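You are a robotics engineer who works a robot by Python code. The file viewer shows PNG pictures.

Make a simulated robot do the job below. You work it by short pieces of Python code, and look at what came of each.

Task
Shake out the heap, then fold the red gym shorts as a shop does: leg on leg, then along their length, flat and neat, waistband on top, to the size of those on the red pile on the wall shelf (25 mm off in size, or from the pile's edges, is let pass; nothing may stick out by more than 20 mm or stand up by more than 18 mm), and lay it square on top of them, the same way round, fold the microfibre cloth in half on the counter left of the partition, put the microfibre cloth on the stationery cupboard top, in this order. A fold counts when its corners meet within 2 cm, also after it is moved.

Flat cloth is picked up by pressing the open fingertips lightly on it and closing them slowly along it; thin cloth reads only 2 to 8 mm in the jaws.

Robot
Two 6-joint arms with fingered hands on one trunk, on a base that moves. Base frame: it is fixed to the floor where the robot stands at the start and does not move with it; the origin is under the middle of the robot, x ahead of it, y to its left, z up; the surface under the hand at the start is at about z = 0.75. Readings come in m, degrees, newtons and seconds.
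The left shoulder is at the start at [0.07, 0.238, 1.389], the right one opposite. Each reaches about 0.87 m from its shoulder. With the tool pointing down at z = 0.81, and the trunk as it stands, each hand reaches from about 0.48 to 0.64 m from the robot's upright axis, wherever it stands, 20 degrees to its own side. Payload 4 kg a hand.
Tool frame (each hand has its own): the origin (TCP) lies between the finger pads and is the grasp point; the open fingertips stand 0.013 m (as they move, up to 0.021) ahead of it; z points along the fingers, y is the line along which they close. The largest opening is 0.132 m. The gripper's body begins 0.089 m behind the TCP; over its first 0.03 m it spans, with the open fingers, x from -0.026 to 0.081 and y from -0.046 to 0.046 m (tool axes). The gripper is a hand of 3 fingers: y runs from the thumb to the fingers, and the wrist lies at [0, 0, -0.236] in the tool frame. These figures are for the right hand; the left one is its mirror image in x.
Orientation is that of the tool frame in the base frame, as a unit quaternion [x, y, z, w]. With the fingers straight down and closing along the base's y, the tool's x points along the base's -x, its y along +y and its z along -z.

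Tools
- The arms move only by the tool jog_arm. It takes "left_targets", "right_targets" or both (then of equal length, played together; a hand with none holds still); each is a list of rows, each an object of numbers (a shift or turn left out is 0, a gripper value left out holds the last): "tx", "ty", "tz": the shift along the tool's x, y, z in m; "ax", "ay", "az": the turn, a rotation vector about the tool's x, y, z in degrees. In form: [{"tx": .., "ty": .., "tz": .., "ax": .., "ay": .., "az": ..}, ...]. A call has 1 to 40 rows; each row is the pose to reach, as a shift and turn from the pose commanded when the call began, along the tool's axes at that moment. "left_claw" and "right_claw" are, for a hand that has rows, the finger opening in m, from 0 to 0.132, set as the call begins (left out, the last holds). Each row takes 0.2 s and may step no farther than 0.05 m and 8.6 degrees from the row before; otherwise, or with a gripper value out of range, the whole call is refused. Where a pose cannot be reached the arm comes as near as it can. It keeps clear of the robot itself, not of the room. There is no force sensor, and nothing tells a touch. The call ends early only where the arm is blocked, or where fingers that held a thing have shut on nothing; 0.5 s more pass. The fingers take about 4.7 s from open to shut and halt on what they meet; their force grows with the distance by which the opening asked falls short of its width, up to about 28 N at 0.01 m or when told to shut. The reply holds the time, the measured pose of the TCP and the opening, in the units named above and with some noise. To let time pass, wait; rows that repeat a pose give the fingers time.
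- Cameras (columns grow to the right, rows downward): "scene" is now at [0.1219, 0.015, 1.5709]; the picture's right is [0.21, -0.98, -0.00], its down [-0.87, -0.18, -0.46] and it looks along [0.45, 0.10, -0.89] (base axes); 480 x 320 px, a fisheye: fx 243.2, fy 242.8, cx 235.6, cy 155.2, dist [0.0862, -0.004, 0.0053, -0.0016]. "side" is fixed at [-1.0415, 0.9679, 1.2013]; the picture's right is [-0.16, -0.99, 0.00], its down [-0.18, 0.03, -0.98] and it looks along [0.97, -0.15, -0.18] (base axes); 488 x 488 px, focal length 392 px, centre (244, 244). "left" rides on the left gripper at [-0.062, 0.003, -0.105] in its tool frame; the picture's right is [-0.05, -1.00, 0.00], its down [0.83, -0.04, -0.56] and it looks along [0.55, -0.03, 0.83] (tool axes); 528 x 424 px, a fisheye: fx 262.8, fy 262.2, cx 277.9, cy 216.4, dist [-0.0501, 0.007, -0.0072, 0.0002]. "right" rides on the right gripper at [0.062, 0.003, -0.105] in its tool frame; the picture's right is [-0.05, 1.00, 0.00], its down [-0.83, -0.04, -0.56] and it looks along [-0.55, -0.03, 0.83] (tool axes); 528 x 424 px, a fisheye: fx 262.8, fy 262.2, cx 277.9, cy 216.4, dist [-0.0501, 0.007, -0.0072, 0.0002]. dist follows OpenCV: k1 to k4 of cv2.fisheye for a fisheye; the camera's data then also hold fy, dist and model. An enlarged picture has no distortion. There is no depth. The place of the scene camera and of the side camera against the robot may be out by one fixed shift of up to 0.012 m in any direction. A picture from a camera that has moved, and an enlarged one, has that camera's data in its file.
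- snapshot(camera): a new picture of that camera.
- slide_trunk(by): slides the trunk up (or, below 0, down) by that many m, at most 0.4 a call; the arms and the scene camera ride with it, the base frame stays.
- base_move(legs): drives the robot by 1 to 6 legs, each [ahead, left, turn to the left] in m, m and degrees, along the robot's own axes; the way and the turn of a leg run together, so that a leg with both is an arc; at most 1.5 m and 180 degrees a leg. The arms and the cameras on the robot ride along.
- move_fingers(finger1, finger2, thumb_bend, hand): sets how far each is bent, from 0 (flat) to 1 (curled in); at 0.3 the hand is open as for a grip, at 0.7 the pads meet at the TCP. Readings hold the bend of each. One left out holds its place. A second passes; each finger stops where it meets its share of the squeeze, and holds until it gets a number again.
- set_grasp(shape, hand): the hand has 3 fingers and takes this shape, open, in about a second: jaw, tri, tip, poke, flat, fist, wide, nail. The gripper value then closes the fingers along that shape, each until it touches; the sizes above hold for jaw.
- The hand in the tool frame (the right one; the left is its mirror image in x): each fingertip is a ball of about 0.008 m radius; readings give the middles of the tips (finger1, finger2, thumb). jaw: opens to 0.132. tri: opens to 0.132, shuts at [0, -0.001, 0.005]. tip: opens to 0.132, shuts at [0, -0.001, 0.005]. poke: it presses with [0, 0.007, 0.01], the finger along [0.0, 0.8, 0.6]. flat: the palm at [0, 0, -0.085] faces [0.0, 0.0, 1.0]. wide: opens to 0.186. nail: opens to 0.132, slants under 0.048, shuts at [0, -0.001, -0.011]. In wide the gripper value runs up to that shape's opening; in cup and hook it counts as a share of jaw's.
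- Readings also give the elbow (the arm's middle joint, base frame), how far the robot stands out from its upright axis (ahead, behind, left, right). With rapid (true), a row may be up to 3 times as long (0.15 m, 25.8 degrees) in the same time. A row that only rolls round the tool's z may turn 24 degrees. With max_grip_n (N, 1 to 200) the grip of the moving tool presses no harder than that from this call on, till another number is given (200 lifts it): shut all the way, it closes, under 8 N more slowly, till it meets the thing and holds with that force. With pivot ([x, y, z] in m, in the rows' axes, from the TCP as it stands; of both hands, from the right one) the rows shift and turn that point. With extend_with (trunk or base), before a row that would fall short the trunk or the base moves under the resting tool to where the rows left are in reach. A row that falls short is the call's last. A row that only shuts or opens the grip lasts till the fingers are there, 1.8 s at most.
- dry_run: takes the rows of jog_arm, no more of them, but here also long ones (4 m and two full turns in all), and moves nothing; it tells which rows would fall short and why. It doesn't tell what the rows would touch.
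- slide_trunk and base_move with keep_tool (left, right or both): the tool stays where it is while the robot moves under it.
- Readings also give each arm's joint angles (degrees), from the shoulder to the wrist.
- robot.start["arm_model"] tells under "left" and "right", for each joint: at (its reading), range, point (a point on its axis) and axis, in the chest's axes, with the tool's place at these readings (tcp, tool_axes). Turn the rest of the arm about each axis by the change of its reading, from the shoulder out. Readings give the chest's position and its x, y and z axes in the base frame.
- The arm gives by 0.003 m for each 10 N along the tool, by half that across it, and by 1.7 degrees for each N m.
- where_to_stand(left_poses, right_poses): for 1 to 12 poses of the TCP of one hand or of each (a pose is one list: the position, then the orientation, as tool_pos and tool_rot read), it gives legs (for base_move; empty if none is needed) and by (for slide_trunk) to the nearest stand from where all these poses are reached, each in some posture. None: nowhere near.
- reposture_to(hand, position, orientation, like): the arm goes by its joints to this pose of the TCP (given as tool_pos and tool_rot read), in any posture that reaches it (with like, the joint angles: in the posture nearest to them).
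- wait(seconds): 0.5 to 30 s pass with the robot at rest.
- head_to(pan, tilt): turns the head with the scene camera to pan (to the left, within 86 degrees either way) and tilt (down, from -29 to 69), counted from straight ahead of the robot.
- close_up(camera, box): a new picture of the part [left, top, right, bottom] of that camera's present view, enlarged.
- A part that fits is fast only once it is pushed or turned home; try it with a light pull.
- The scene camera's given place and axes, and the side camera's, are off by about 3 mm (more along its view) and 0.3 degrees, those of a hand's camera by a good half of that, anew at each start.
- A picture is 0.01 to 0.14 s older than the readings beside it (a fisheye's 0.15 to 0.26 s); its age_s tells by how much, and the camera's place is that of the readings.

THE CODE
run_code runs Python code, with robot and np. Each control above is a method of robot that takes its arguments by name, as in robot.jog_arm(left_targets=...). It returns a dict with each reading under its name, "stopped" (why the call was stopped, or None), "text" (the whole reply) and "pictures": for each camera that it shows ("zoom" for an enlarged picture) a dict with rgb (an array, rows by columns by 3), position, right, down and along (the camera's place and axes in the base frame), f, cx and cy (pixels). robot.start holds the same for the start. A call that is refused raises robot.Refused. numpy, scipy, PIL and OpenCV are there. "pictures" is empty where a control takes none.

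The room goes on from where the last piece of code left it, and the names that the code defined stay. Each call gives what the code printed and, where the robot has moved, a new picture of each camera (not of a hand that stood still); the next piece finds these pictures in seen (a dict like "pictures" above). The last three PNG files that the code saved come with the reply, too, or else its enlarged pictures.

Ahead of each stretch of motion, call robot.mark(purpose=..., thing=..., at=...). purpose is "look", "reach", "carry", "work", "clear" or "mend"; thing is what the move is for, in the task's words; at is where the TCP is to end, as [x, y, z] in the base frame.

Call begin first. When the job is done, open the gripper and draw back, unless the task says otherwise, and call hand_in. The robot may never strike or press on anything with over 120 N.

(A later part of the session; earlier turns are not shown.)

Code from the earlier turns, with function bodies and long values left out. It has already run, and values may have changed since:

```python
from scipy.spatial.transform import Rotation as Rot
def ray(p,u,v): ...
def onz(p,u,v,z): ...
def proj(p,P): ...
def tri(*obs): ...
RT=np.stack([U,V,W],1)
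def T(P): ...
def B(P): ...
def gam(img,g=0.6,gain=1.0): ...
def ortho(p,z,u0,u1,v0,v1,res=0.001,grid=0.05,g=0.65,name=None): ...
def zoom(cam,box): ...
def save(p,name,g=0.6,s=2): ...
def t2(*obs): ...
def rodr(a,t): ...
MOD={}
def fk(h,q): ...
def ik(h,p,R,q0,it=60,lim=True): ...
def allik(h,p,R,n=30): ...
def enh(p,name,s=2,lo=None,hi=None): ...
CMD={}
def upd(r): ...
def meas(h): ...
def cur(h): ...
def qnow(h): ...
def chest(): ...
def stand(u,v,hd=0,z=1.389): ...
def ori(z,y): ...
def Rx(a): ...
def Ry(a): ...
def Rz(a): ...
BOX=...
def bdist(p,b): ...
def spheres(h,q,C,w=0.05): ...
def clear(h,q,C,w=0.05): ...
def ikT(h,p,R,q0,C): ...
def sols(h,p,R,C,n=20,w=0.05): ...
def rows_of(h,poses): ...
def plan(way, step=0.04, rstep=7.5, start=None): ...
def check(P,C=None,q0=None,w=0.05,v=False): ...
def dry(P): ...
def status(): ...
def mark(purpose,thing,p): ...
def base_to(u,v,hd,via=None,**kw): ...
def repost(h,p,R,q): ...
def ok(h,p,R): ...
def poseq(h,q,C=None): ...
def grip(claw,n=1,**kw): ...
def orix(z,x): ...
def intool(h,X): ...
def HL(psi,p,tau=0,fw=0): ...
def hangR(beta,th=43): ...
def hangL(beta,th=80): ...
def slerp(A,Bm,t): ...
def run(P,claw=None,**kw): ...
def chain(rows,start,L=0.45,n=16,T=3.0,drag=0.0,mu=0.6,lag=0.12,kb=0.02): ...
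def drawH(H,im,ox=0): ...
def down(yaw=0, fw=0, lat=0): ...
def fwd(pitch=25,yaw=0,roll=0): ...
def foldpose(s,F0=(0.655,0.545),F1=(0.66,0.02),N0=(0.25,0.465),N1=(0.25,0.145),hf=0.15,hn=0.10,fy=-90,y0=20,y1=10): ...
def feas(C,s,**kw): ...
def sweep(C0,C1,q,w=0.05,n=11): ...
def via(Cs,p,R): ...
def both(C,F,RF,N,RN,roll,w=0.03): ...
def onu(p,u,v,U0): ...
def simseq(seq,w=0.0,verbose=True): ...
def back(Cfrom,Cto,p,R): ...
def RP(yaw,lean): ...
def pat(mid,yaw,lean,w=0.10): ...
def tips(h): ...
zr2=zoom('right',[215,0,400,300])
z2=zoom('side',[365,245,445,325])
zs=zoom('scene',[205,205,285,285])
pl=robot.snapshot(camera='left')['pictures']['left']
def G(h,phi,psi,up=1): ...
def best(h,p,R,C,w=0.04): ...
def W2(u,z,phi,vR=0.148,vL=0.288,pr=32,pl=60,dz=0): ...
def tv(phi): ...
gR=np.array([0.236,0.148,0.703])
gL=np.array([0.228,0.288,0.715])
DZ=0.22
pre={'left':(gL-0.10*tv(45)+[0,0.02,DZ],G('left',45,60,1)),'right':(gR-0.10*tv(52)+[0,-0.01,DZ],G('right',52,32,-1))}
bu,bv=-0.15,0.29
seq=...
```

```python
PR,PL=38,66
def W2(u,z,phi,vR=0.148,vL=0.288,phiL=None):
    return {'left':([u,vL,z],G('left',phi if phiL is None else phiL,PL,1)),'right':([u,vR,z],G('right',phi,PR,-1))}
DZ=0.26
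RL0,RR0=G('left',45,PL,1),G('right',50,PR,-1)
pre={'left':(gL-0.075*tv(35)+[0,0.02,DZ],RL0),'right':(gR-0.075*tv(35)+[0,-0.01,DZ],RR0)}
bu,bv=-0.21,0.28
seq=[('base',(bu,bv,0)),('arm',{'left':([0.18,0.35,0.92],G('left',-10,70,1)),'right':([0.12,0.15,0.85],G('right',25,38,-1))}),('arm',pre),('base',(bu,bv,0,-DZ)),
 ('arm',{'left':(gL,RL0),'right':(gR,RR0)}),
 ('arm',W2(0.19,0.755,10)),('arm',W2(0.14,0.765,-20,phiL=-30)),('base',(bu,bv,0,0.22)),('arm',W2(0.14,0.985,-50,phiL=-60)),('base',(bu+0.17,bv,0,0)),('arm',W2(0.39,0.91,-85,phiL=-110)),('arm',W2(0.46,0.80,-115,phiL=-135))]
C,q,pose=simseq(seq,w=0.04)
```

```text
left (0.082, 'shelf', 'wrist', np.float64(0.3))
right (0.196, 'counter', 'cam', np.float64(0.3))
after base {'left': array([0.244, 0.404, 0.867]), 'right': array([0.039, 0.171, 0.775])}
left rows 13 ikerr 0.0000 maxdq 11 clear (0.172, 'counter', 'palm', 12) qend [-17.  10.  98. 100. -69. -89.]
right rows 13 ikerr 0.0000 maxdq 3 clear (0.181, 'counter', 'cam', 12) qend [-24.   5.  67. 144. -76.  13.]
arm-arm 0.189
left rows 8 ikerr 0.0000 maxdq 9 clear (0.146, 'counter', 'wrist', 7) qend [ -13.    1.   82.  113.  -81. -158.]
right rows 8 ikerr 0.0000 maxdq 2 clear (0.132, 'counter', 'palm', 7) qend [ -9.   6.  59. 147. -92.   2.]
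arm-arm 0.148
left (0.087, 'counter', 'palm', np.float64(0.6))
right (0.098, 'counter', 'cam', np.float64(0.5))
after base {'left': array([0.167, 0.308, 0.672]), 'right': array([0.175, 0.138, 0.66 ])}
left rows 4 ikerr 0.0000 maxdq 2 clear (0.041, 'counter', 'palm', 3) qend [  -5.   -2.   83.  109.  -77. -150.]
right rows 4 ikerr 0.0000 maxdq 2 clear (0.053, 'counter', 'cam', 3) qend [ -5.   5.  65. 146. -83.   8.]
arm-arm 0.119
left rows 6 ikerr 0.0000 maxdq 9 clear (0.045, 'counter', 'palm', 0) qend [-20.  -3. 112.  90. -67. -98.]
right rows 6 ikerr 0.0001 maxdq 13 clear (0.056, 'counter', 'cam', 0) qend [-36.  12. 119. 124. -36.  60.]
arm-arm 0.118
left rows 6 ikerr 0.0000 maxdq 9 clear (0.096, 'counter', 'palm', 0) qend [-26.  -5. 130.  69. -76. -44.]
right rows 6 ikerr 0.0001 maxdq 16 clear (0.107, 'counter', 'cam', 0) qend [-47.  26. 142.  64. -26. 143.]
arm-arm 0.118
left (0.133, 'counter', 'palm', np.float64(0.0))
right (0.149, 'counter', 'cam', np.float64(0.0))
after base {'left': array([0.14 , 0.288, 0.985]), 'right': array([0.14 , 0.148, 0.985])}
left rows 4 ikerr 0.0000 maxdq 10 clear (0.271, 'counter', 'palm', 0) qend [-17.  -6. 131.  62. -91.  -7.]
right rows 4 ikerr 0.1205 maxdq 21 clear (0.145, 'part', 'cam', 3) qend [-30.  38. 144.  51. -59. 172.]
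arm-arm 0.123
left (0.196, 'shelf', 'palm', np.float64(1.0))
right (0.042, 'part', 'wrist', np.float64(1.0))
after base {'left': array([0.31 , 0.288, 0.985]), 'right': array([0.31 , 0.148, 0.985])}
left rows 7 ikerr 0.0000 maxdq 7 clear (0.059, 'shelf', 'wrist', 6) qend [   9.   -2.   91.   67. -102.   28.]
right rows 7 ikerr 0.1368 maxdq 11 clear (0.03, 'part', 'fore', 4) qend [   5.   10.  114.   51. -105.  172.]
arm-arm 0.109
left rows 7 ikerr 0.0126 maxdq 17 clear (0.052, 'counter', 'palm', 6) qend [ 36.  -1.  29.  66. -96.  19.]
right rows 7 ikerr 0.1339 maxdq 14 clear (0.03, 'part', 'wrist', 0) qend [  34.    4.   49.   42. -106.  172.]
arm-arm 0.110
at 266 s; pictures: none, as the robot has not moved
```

```python
PR,PL=38,66
def W2(u,z,phi,vR=0.148,vL=0.288,phiL=None):
    return {'left':([u,vL,z],G('left',phi if phiL is None else phiL,PL,1)),'right':([u,vR,z],G('right',phi,PR,1))}
DZ=0.27
RL0,RR0=G('left',45,PL,1),G('right',47,PR,1)
pre={'left':(gL-0.075*tv(35)+[0,0.02,DZ],RL0),'right':(gR-0.075*tv(35)+[0,-0.01,DZ],RR0)}
bu,bv=-0.26,0.285
mid={'left':([0.17,0.36,0.91],G('left',-10,70,1)),'right':([0.08,0.15,0.85],G('right',20,25,1)@Rz(85))}
seq=[('base',(bu,bv,0)),('arm',mid),('arm',pre),('base',(bu,bv,0,-DZ)),
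 ('arm',{'left':(gL,RL0),'right':(gR,RR0)}),
 ('arm',W2(0.19,0.755,10)),('arm',W2(0.12,0.765,-18,phiL=-30)),('base',(bu,bv,0,0.20)),('arm',W2(0.115,0.965,-40,phiL=-60)),('base',(bu+0.22,bv,0,0)),('arm',W2(0.39,0.91,-80,phiL=-110)),('arm',W2(0.46,0.80,-112,phiL=-135))]
C,q,pose=simseq(seq,w=0.04)
```

```text
left (0.088, 'shelf', 'wrist', np.float64(0.2))
right (0.199, 'counter', 'cam', np.float64(0.0))
after base {'left': array([0.194, 0.409, 0.867]), 'right': array([-0.011,  0.176,  0.775])}
left rows 14 ikerr 0.0000 maxdq 11 clear (0.171, 'counter', 'palm', 13) qend [-10.  10.  89. 100. -70. -90.]
right rows 14 ikerr 0.0000 maxdq 10 clear (0.251, 'counter', 'palm', 13) qend [-28.  -0.  71. 153. -69. -85.]
arm-arm 0.190
left rows 14 ikerr 0.0000 maxdq 5 clear (0.152, 'counter', 'wrist', 13) qend [  -5.    0.   76.  112.  -80. -155.]
right rows 14 ikerr 0.0068 maxdq 7 clear (0.142, 'counter', 'palm', 13) qend [  -5.    6.   58.  147.  -87. -172.]
arm-arm 0.148
left (0.087, 'counter', 'palm', np.float64(0.6))
right (0.107, 'counter', 'palm', np.float64(0.4))
after base {'left': array([0.167, 0.308, 0.672]), 'right': array([0.175, 0.138, 0.66 ])}
left rows 4 ikerr 0.0000 maxdq 2 clear (0.041, 'counter', 'palm', 3) qend [   3.   -2.   76.  108.  -76. -149.]
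right rows 4 ikerr 0.0000 maxdq 2 clear (0.085, 'counter', 'palm', 3) qend [   1.    5.   62.  145.  -79. -168.]
arm-arm 0.119
left rows 5 ikerr 0.0000 maxdq 11 clear (0.046, 'counter', 'palm', 0) qend [-11.  -4. 107.  88. -67. -94.]
right rows 5 ikerr 0.0001 maxdq 17 clear (0.087, 'counter', 'palm', 0) qend [ -27.   12.  116.  117.  -34. -111.]
arm-arm 0.118
left rows 6 ikerr 0.0000 maxdq 9 clear (0.099, 'counter', 'palm', 0) qend [-20.  -7. 128.  67. -78. -41.]
right rows 6 ikerr 0.0001 maxdq 14 clear (0.141, 'counter', 'palm', 0) qend [-41.  27. 140.  63. -27. -33.]
arm-arm 0.118
left (0.152, 'counter', 'palm', np.float64(0.0))
right (0.199, 'counter', 'palm', np.float64(0.0))
after base {'left': array([0.12 , 0.288, 0.965]), 'right': array([0.12 , 0.148, 0.965])}
left rows 4 ikerr 0.0000 maxdq 9 clear (0.268, 'counter', 'palm', 0) qend [-12.  -7. 128.  61. -92.  -5.]
right rows 4 ikerr 0.0250 maxdq 15 clear (0.223, 'part', 'palm', 3) qend [-31.  37. 144.  49. -49.   9.]
arm-arm 0.118
left (0.176, 'shelf', 'palm', np.float64(1.0))
right (0.049, 'part', 'wrist', np.float64(1.0))
after base {'left': array([0.335, 0.288, 0.965]), 'right': array([0.335, 0.148, 0.965])}
left rows 7 ikerr 0.0000 maxdq 7 clear (0.059, 'shelf', 'wrist', 6) qend [  10.   -3.   96.   67. -104.   33.]
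right rows 7 ikerr 0.0033 maxdq 10 clear (0.027, 'part', 'fore', 5) qend [   4.   14.  120.   54. -104.   20.]
arm-arm 0.118
left rows 7 ikerr 0.0001 maxdq 19 clear (0.04, 'counter', 'palm', 6) qend [ 39.  -2.  26.  67. -97.  20.]
right rows 7 ikerr 0.0001 maxdq 12 clear (0.03, 'part', 'fore', 0) qend [  30.    5.   61.   44. -110.   13.]
arm-arm 0.118
at 266 s; pictures: none, as the robot has not moved
```

```python
PR,PL=38,68
RL0,RR0=G('left',45,PL,1),G('right',45,PR,1)
pre={'left':(gL-0.085*tv(35)+[0,0.025,DZ],RL0),'right':(gR-0.085*tv(35)+[0,-0.01,DZ],RR0)}
mark('reach','red gym shorts: waistband',gR)
r=base_to(-0.26,0.292,0)
status()
P=plan({h:[mid[h],pre[h]] for h in mid},step=0.04,rstep=8.3)
check(P,w=0.07)
dry(P)
```

```text
left p [0.1922 0.4154 0.8669] z [ 0.42 -0.49 -0.76] y [0.82 0.57 0.08] w 0.079 q [-10.9   0.5 114.4  30.5 -76.3  34.3] 
right p [-0.0163  0.1859  0.775 ] z [ 0.54  0.82 -0.17] y [ 0.05 -0.24 -0.97] w 0.0399 q [-35.7  10.   83.3 115.  -60.8  36.5] 
chest [-0.262  0.298  1.324] hd -0.8 t 268.7
left rows 26 ikerr 0.0000 maxdq 11 clear (0.154, 'counter', 'wrist', 25) qend [  -6.    0.   77.  110.  -80. -155.]
right rows 26 ikerr 0.0000 maxdq 10 clear (0.149, 'counter', 'palm', 25) qend [  -5.    7.   58.  147.  -86. -172.]
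arm-arm 0.151
right hand would fall short: row 24, 25, 26 (row 24: joint 6 at its end (1 is at the shoulder); short by 0.002 m and 32.0 degrees; another posture of the arm reaches the last pose; with extend_with the robot looks for a place from which the rows are in reach)
left fingertips at the last pose, as now bent (base frame): [[0.189, 0.264, 0.964], [0.206, 0.269, 0.98], [0.264, 0.251, 0.903]]
right fingertips at the last pose, as now bent (base frame): [[0.177, 0.11, 0.943], [0.182, 0.088, 0.953], [0.218, 0.088, 0.907]]
at 269 s; pictures: scene, right, left, side
```

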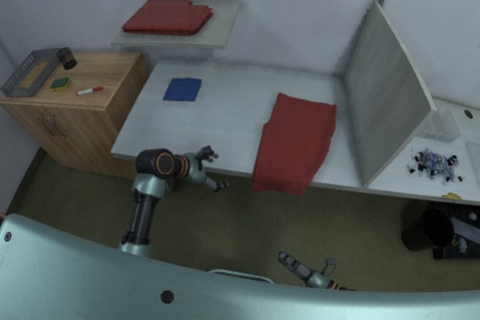

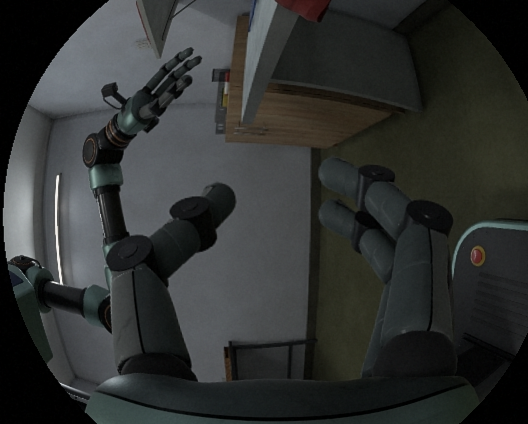

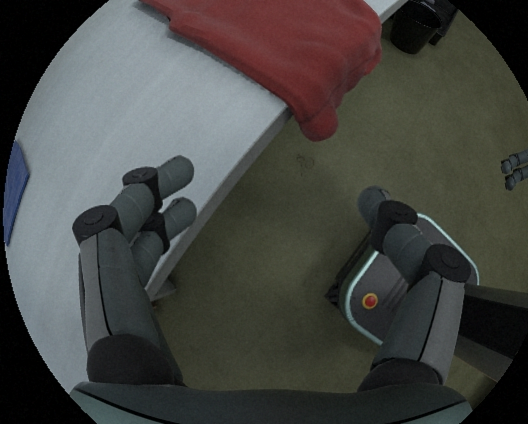

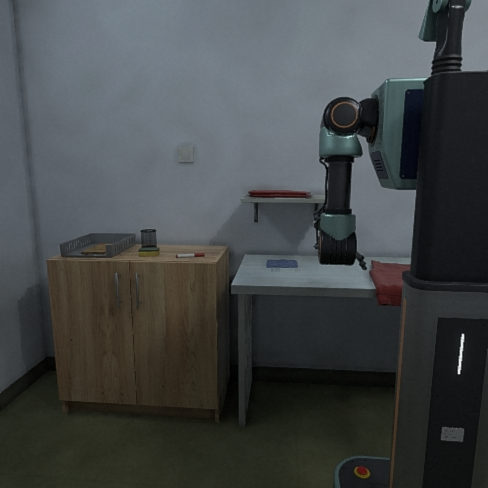

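```python
zs=zoom('scene',[235,85,355,205]);save(zs,'a.png',g=0.6,s=2)
ortho(zs,0.762,0.18,0.75,-0.06,0.36,res=0.0006,name='b.png')
zl=zoom('left',[250,0,410,160]);save(zl,'c.png',g=0.6,s=2)
print([round(np.degrees(Rot.from_matrix(cur('right')[1].T@R).magnitude())) for p,R in P['right']])
check({'right':P['right']},v=True)
```

```text
[8, 16, 24, 31, 39, 47, 55, 63, 71, 79, 87, 94, 102, 110, 118, 125, 133, 140, 148, 156, 163, 171, 179, 174, 166, 158]
right 0 [-0.009  0.183  0.781] [-37.   9.  85. 117. -57.  29.] 0.0 (0.273, 'counter', 'cam')
right 1 [-0.001  0.18   0.787] [-38.   9.  87. 119. -55.  21.] 0.0 (0.278, 'counter', 'cam')
right 2 [0.006 0.178 0.792] [-39.   8.  88. 122. -53.  11.] 0.0 (0.283, 'counter', 'cam')
right 3 [0.013 0.175 0.798] [-39.   7.  88. 125. -51.   2.] 0.0 (0.288, 'counter', 'cam')
right 4 [0.021 0.172 0.804] [-39.   6.  88. 129. -51.  -8.] 0.0 (0.294, 'counter', 'cam')
right 5 [0.028 0.169 0.81 ] [-39.   5.  87. 133. -51. -19.] 0.0 (0.292, 'counter', 'palm')
right 6 [0.036 0.167 0.815] [-38.   4.  86. 136. -52. -29.] 0.0 (0.288, 'counter', 'palm')
right 7 [0.043 0.164 0.821] [-37.   3.  84. 140. -53. -39.] 0.0 (0.283, 'counter', 'palm')
right 8 [0.05  0.161 0.827] [-36.   2.  82. 144. -56. -49.] 0.0 (0.277, 'part', 'finger')
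right 9 [0.058 0.158 0.833] [-34.   2.  80. 147. -58. -58.] 0.0 (0.27, 'part', 'finger')
right 10 [0.065 0.156 0.838] [-32.   1.  77. 149. -62. -67.] 0.0 (0.264, 'part', 'finger')
right 11 [0.073 0.153 0.844] [-30.   1.  74. 151. -65. -76.] 0.0 (0.258, 'part', 'finger')
right 12 [0.08 0.15 0.85] [-27.   1.  71. 153. -69. -84.] 0.0 (0.251, 'counter', 'palm')
right 13 [0.087 0.149 0.856] [-26.   1.  69. 154. -71. -91.] 0.0 (0.245, 'counter', 'palm')
right 14 [0.093 0.148 0.861] [-24.   1.  68. 154. -73. -99.] 0.0 (0.239, 'counter', 'palm')
right 15 [0.1   0.147 0.867] [ -22.    1.   66.  154.  -75. -106.] 0.0 (0.233, 'counter', 'palm')
right 16 [0.107 0.146 0.873] [ -20.    1.   65.  154.  -77. -113.] 0.0 (0.224, 'counter', 'palm')
right 17 [0.113 0.145 0.879] [ -18.    2.   63.  154.  -79. -120.] 0.0 (0.214, 'counter', 'palm')
right 18 [0.12  0.144 0.884] [ -16.    2.   62.  154.  -80. -127.] 0.0 (0.204, 'counter', 'palm')
right 19 [0.127 0.144 0.89 ] [ -14.    3.   61.  153.  -82. -134.] 0.0 (0.194, 'counter', 'palm')
right 20 [0.133 0.143 0.896] [ -13.    3.   60.  153.  -83. -140.] 0.0 (0.185, 'counter', 'palm')
right 21 [0.14  0.142 0.901] [ -11.    4.   59.  152.  -84. -147.] 0.0 (0.176, 'counter', 'palm')
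right 22 [0.146 0.141 0.907] [  -9.    5.   58.  151.  -85. -153.] 0.0 (0.167, 'counter', 'palm')
right 23 [0.153 0.14  0.913] [  -8.    5.   58.  150.  -86. -159.] 0.0 (0.16, 'counter', 'palm')
right 24 [0.16  0.139 0.919] [  -7.    6.   58.  148.  -86. -166.] 0.0 (0.153, 'counter', 'palm')
right 25 [0.166 0.138 0.924] [  -5.    7.   58.  147.  -86. -172.] 0.0 (0.149, 'counter', 'palm')
right rows 26 ikerr 0.0000 maxdq 10 clear (0.149, 'counter', 'palm', 25) qend [  -5.    7.   58.  147.  -86. -172.]
at 269 s; pictures: a.png, b.png, c.png
```

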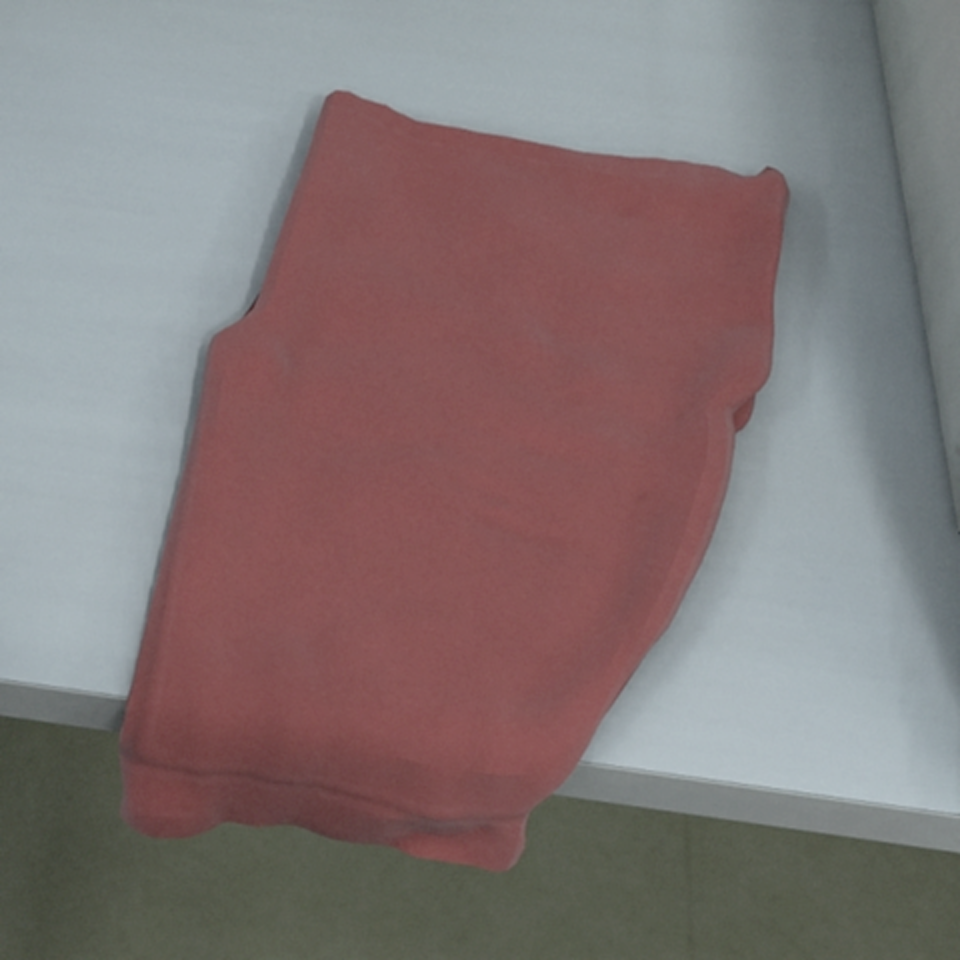

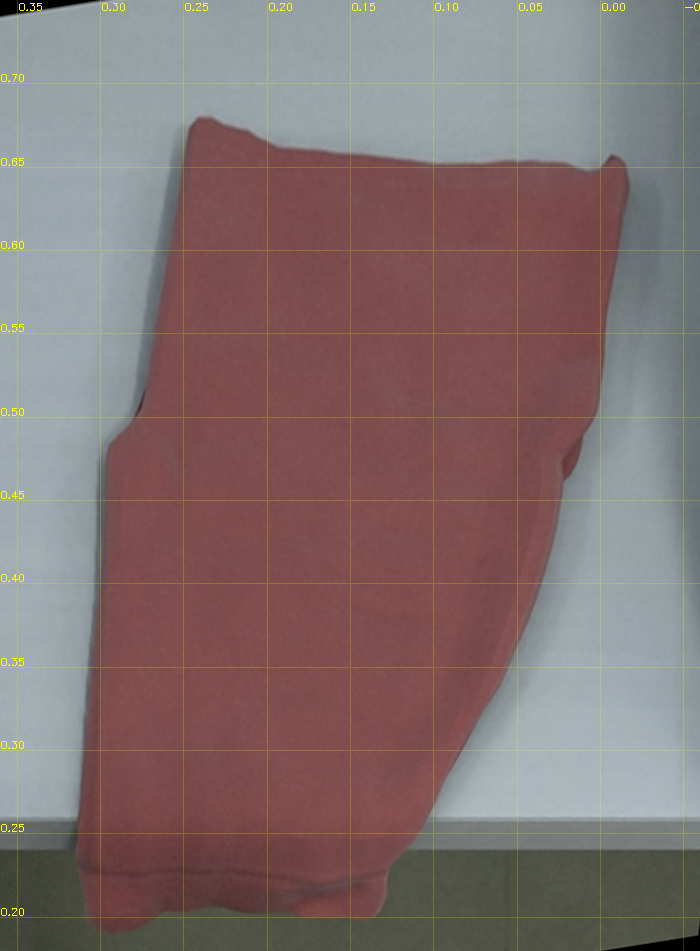

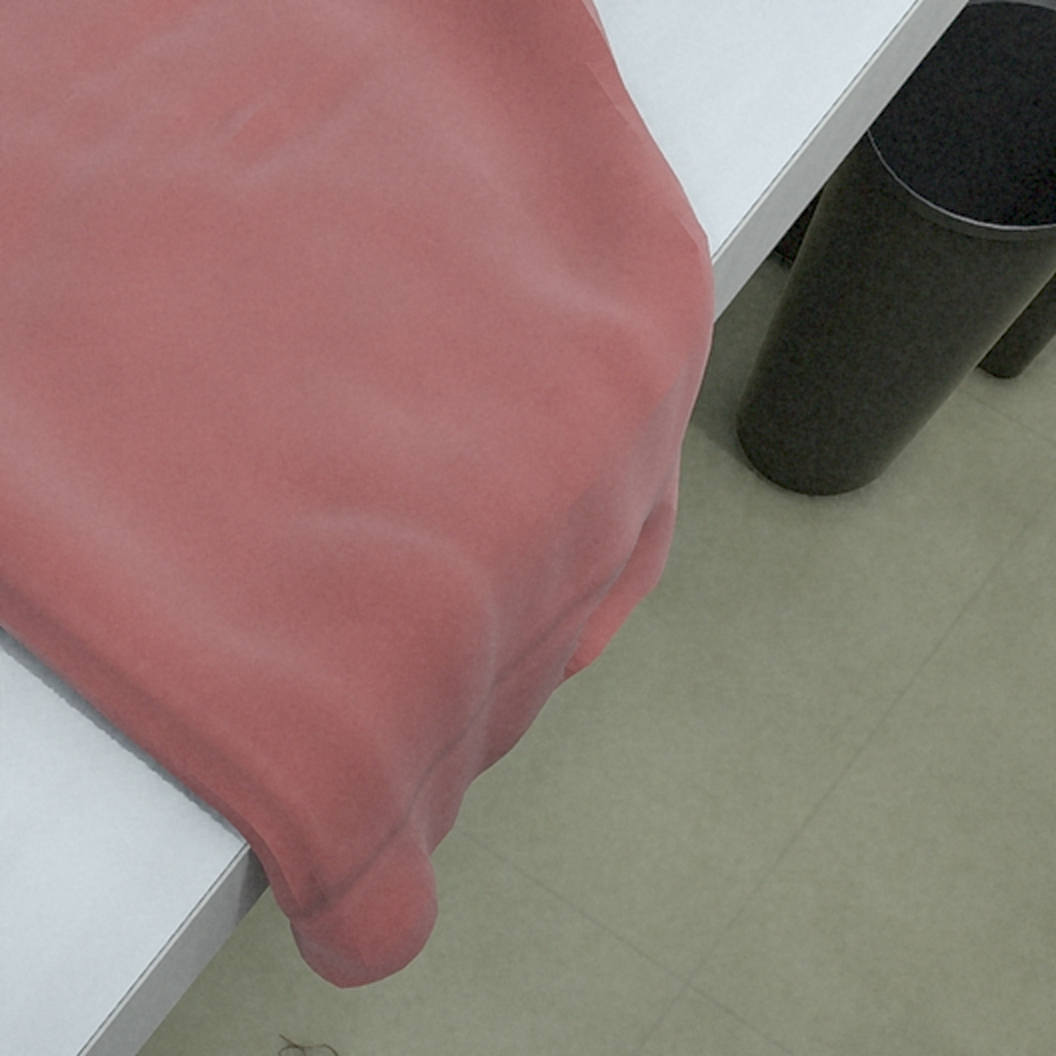

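```python
RR0=G('right',45,PR,1)@Rz(7)
pre['right']=(pre['right'][0],RR0)
P=plan({h:[mid[h],pre[h]] for h in mid},step=0.04,rstep=8.3)
check(P,w=0.07)
r=run(P,claw={'left':0.07,'right':0.07})
status()
if not r['stopped']:
    r=upd(robot.slide_trunk(by=-DZ));CMD.clear();print(r['stopped']);status()
print(np.round(tips('left'),4));print(np.round(tips('right'),4))
pl=robot.snapshot(camera='left')['pictures']['left'];pr=robot.snapshot(camera='right')['pictures']['right']
save(pl,'a.png');save(pr,'b.png')
zs=zoom('scene',[215,130,365,280]);save(zs,'c.png',g=0.6,s=2)
```

```text
left rows 25 ikerr 0.0000 maxdq 11 clear (0.154, 'counter', 'wrist', 24) qend [  -6.    0.   77.  110.  -80. -155.]
right rows 25 ikerr 0.0000 maxdq 10 clear (0.149, 'counter', 'palm', 24) qend [  -5.    7.   58.  147.  -86. -165.]
arm-arm 0.148
left p [0.1569 0.312  0.9367] z [ 0.26 -0.93  0.27] y [-0.71  0.    0.7 ] w 0.0688 q [  -6.3    0.3   78.   110.4  -79.9 -155.4] ('err', array([-0.0015, -0.001 ,  0.0005]))
right p [0.1661 0.1375 0.9251] z [0.56 0.62 0.56] y [-0.65 -0.1   0.76] w 0.0695 q [  -6.1    7.1   59.6  147.   -85.9 -164.2] ('err', array([-0.0002, -0.0005,  0.0009]))
chest [-0.263  0.297  1.324] hd -0.8 t 275.5
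None
left p [0.1577 0.3122 0.6665] z [ 0.26 -0.93  0.26] y [-0.71  0.    0.71] w 0.0688 q [  -6.1    0.3   77.8  110.4  -79.9 -155.3] 
right p [0.1665 0.1374 0.6547] z [0.56 0.62 0.56] y [-0.65 -0.1   0.76] w 0.0695 q [  -6.     7.1   59.5  147.   -85.9 -164.1] 
chest [-0.263  0.297  1.053] hd -0.8 t 279.4
[[0.1201 0.3034 0.6909]
 [0.1364 0.3117 0.7063]
 [0.1898 0.3076 0.6363]]
[[0.1358 0.1465 0.6865]
 [0.1484 0.1271 0.6938]
 [0.1971 0.1442 0.6236]]
at 279 s; pictures: scene, right, left, side, a.png, b.png, c.png
```

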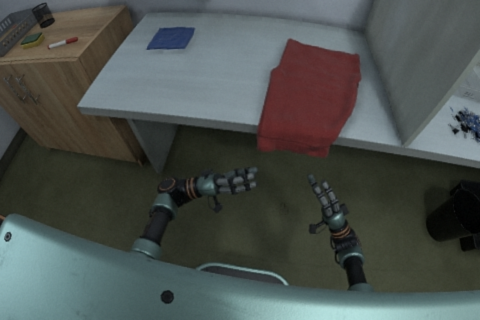

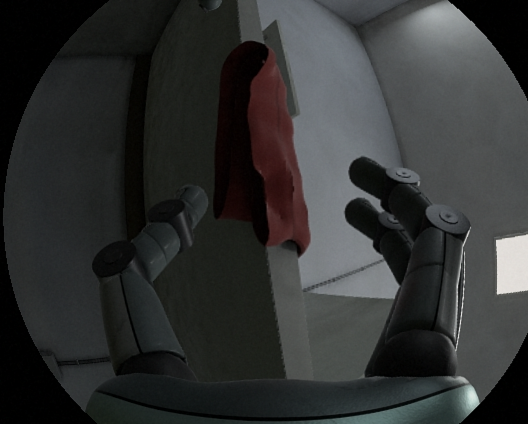

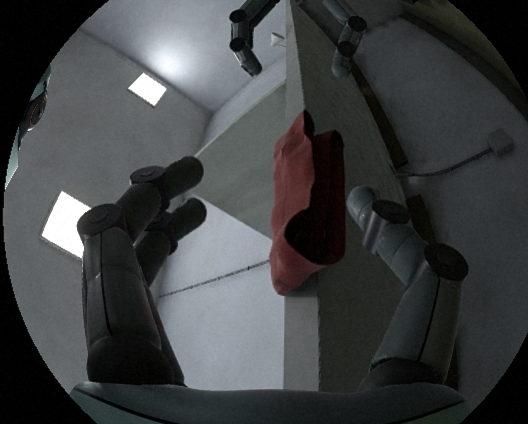

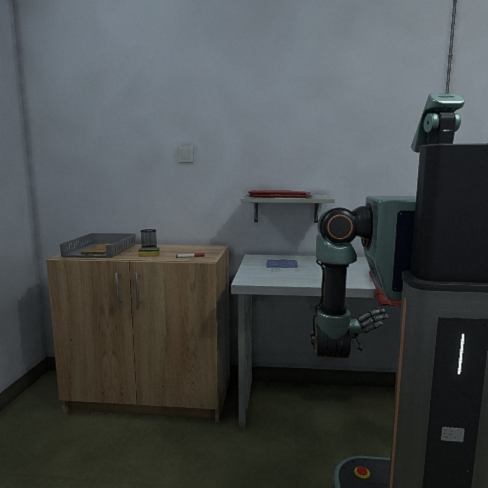

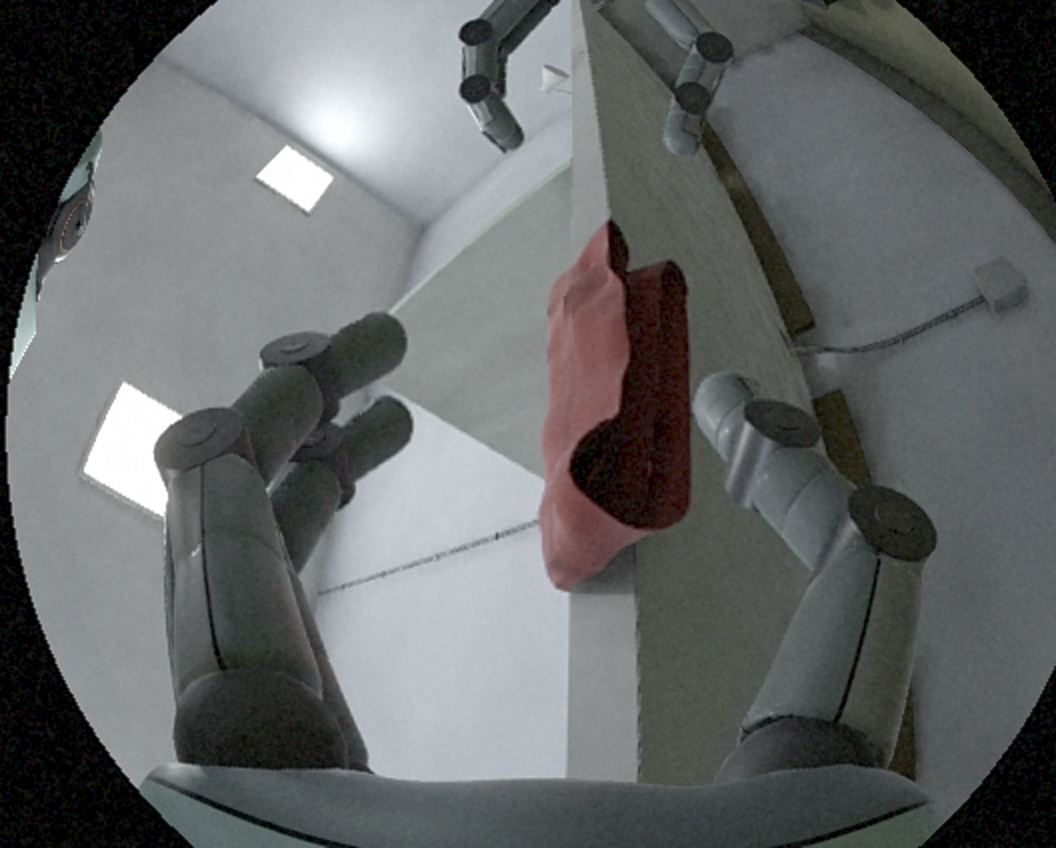

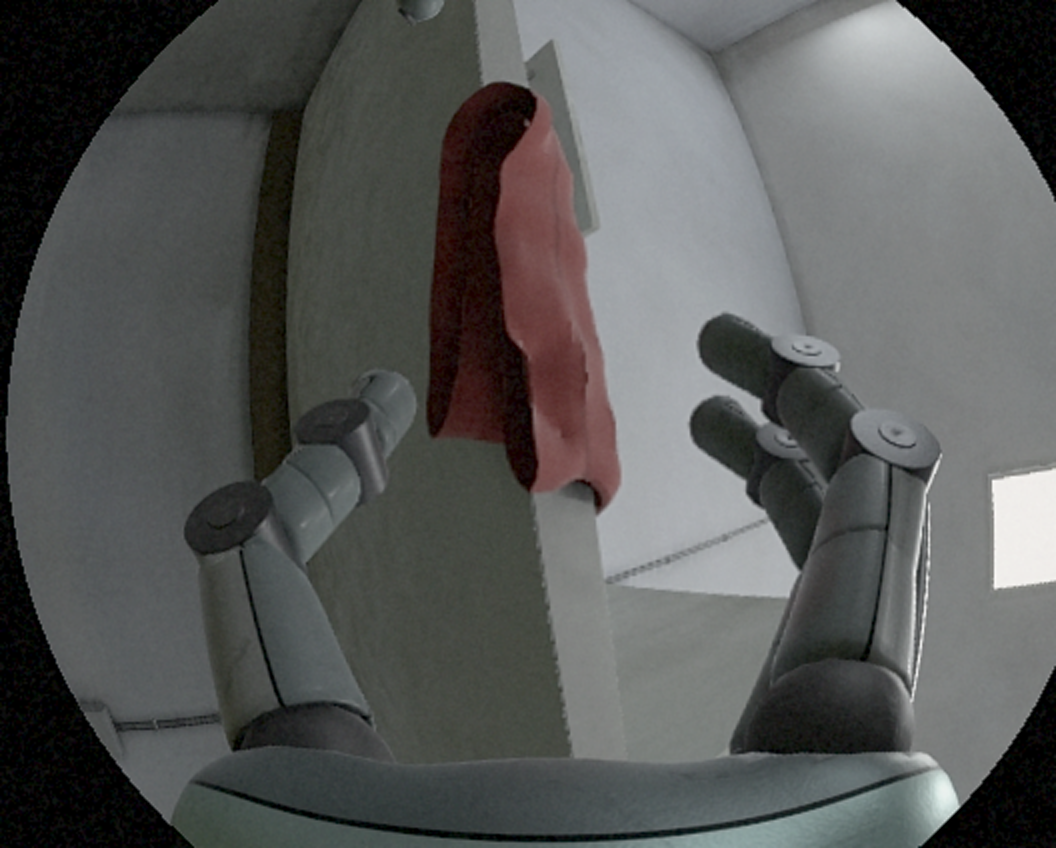

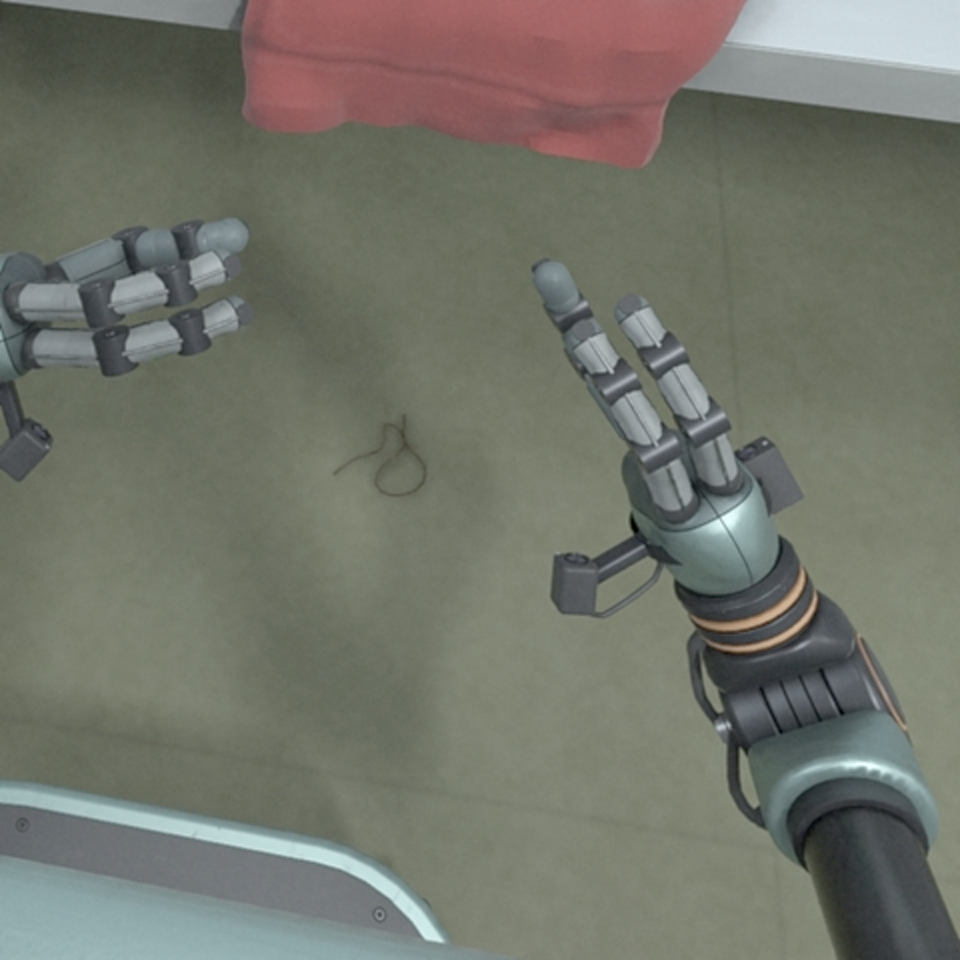

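```python
zl=zoom('left',[230,100,410,300]);zr=zoom('right',[170,30,350,270])
save(zl,'a.png',g=0.45,s=2);save(zr,'b.png',g=0.45,s=2)
print('top corner',t2((pl,611/2,221/2),(pr,531/2,491/2)))
print('lower corner',t2((pl,670/2,261/2),(pr,434/2,436/2)))
print('centre',t2((pl,625/2,525/2),(pr,497/2,83/2)))
print('loop top',t2((pl,571/2,470/2),(pr,537/2,105/2)))
print('loop bottom',t2((pl,688/2,505/2),(pr,443/2,140/2)))
# slab lower front edge: intersect the two viewing planes
def plane(p,a,b):
    o,d1=ray(p,*a);_,d2=ray(p,*b);n=RT.T@np.cross(d1,d2);return n/np.linalg.norm(n),T(o)
for nm,(a,b),(c,d) in [('lower edge',((637/2,600/2),(640/2,770/2)),((535/2,520/2),(571/2,750/2))),('upper edge',((569/2,620/2),(568/2,770/2)),((603/2,550/2),(626/2,750/2)))]:
    n1,o1=plane(pl,a,b);n2,o2=plane(pr,c,d);print(nm,np.round(n1,3),np.round(n2,3))
    for n,o in((n1,o1),(n2,o2)):
        z_=0.714 if nm[0]=='l' else 0.75
        print('  u at z',z_,round(o[0]-(n[2]*(z_-o[2])+n[1]*((0.33 if n is n1 else 0.1)-o[1]))/n[0],4))
```

```text
top corner (array([0.2318, 0.1164, 0.6938]), [0.001, 0.001])
lower corner (array([0.2615, 0.143 , 0.6735]), [0.0028, 0.0028])
centre (array([0.2264, 0.3102, 0.6972]), [0.0007, 0.0007])
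loop top (array([0.2134, 0.2886, 0.71  ]), [0.0002, 0.0002])
loop bottom (array([0.2605, 0.293 , 0.6872]), [0.0009, 0.0009])
lower edge [-0.553  0.003  0.833] [ 0.585 -0.    -0.811]
  u at z 0.714 0.2586
  u at z 0.714 0.2616
upper edge [-0.657  0.01   0.754] [ 0.679  0.011 -0.734]
  u at z 0.75 0.2585
  u at z 0.75 0.2592
at 279 s; pictures: a.png, b.png
```

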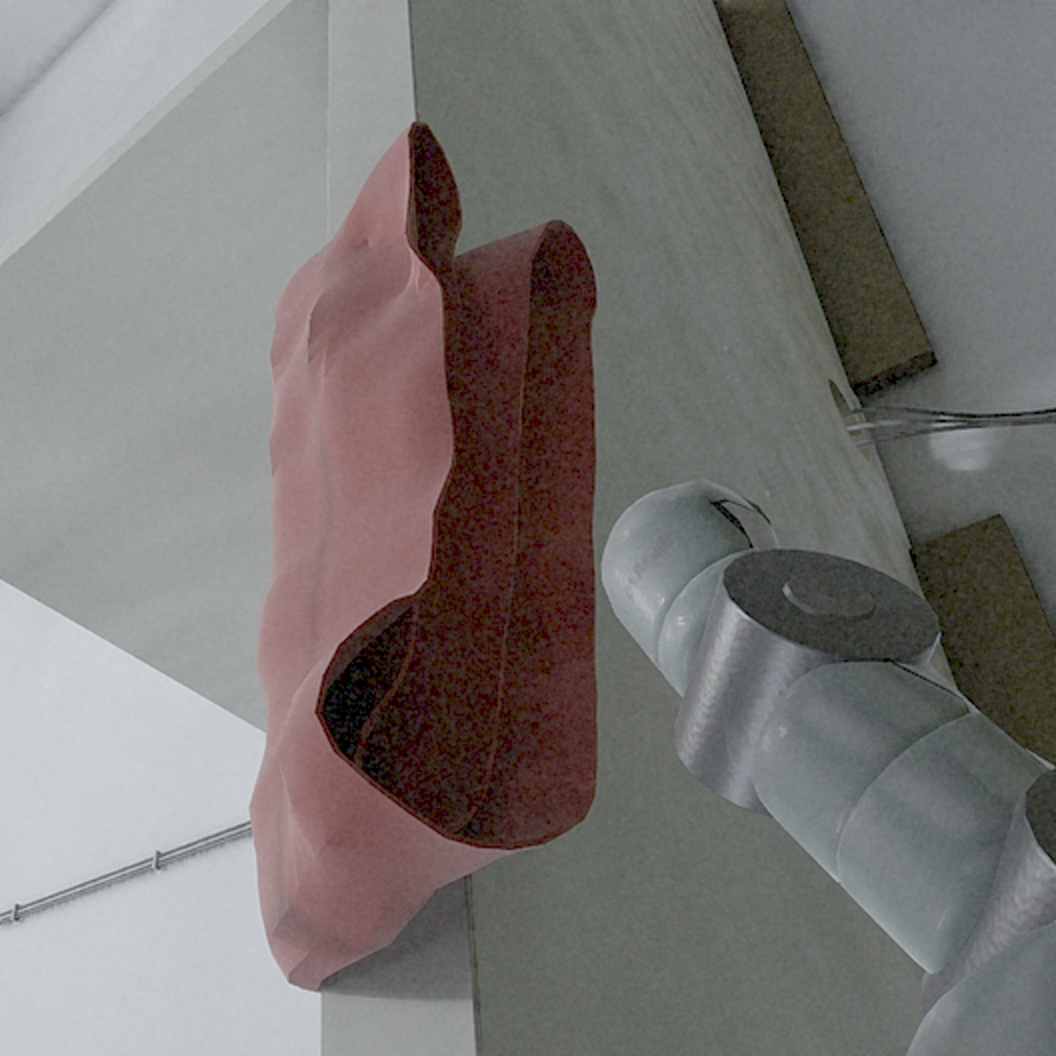

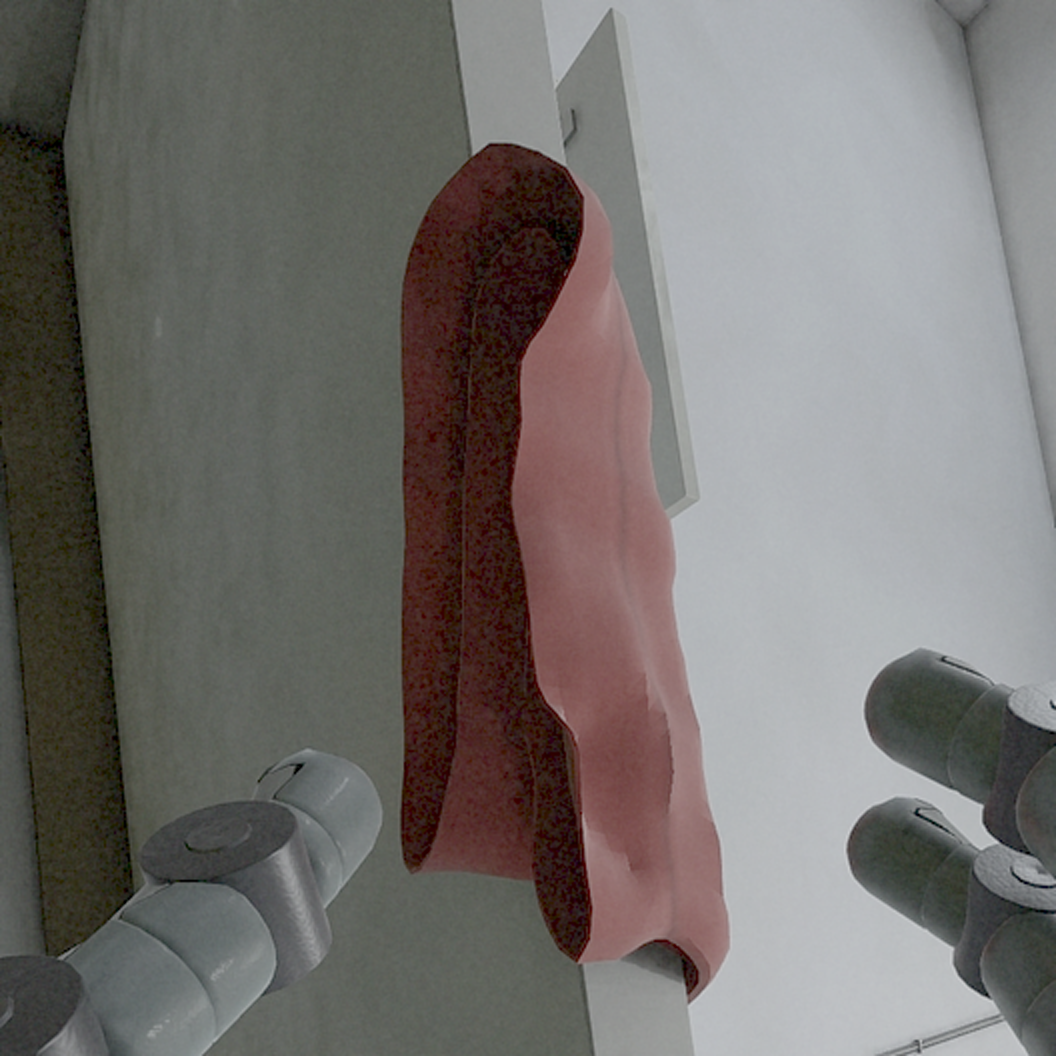

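```python
BOX['counter']=([0.26,-1.2,0.714],[0.865,0.885,0.75]);BOX['part']=([0.26,-0.105,0.75],[0.865,-0.083,1.178])
vR,vL=0.157,0.286
P=plan({'left':[([0.237,vL+0.01,0.694],RL0),([0.237,vL,0.733],RL0)],'right':[([0.238,vR,0.690],RR0),([0.238,vR,0.733],RR0)]},step=[0.014,0.015])
check(P,w=0.10)
for h in P:
    p,R=P[h][-1];print(h,np.round([p+R@np.array(t) for t in ([0,-0.059,0.004],[0.012,0.058,0.005],[-0.012,0.058,0.005])],4))
dry(P)
```

```text
left rows 10 ikerr 0.0002 maxdq 3 clear (0.016, 'counter', 'palm', 9) qend [   5.   -3.   78.  105.  -75. -144.]
right rows 10 ikerr 0.0002 maxdq 5 clear (0.062, 'counter', 'palm', 9) qend [  -2.    5.   73.  143.  -72. -155.]
arm-arm 0.101
left [[0.2798 0.2823 0.6923]
 [0.2052 0.2859 0.7832]
 [0.1894 0.2769 0.7675]]
right [[0.2785 0.1651 0.6907]
 [0.1969 0.1639 0.7754]
 [0.2094 0.1451 0.7837]]
every row is in reach
left fingertips at the last pose, as now bent (base frame): [[0.262, 0.219, 0.757], [0.28, 0.224, 0.773], [0.331, 0.207, 0.703]]
right fingertips at the last pose, as now bent (base frame): [[0.241, 0.109, 0.765], [0.248, 0.088, 0.772], [0.3, 0.092, 0.703]]
at 279 s; pictures: scene, side
```

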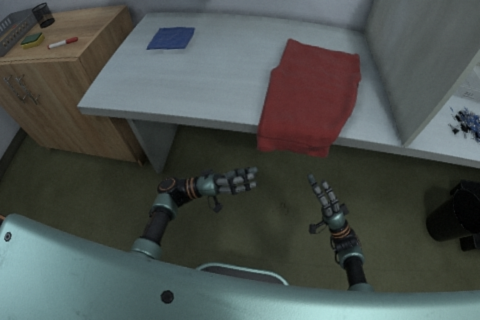

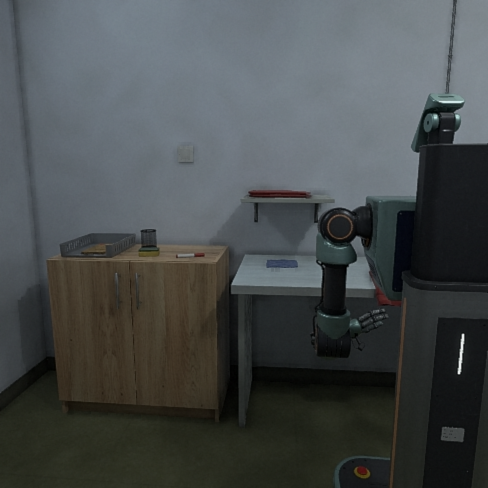

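```python
mark('reach','red gym shorts: waistband',[0.238,vR,0.733])
r=run(P,claw={'left':0.10,'right':0.10})
status();print(np.round(tips('left'),4));print(np.round(tips('right'),4))
pl=robot.snapshot(camera='left')['pictures']['left'];pr=robot.snapshot(camera='right')['pictures']['right']
save(pl,'a.png',g=0.5);save(pr,'b.png',g=0.5)
```

```text
left p [0.2366 0.286  0.7327] z [ 0.27 -0.93  0.26] y [-0.71 -0.    0.71] w 0.0988 q [   4.1   -3.3   79.4  104.5  -74.9 -144.2] ('err', array([-0.0004, -0.    , -0.0003]))
right p [0.2373 0.1567 0.734 ] z [0.55 0.62 0.56] y [-0.65 -0.09  0.75] w 0.098 q [  -2.6    5.7   73.6  143.3  -71.6 -154.6] ('err', array([-0.0007, -0.0003,  0.001 ]))
chest [-0.262  0.296  1.053] hd -0.8 t 281.8
[[0.1889 0.2761 0.7667]
 [0.2056 0.2854 0.7826]
 [0.2797 0.282  0.6918]]
[[0.1971 0.1641 0.7753]
 [0.2082 0.1442 0.7845]
 [0.2779 0.165  0.692 ]]
at 282 s; pictures: scene, right, left, side, a.png, b.png
```

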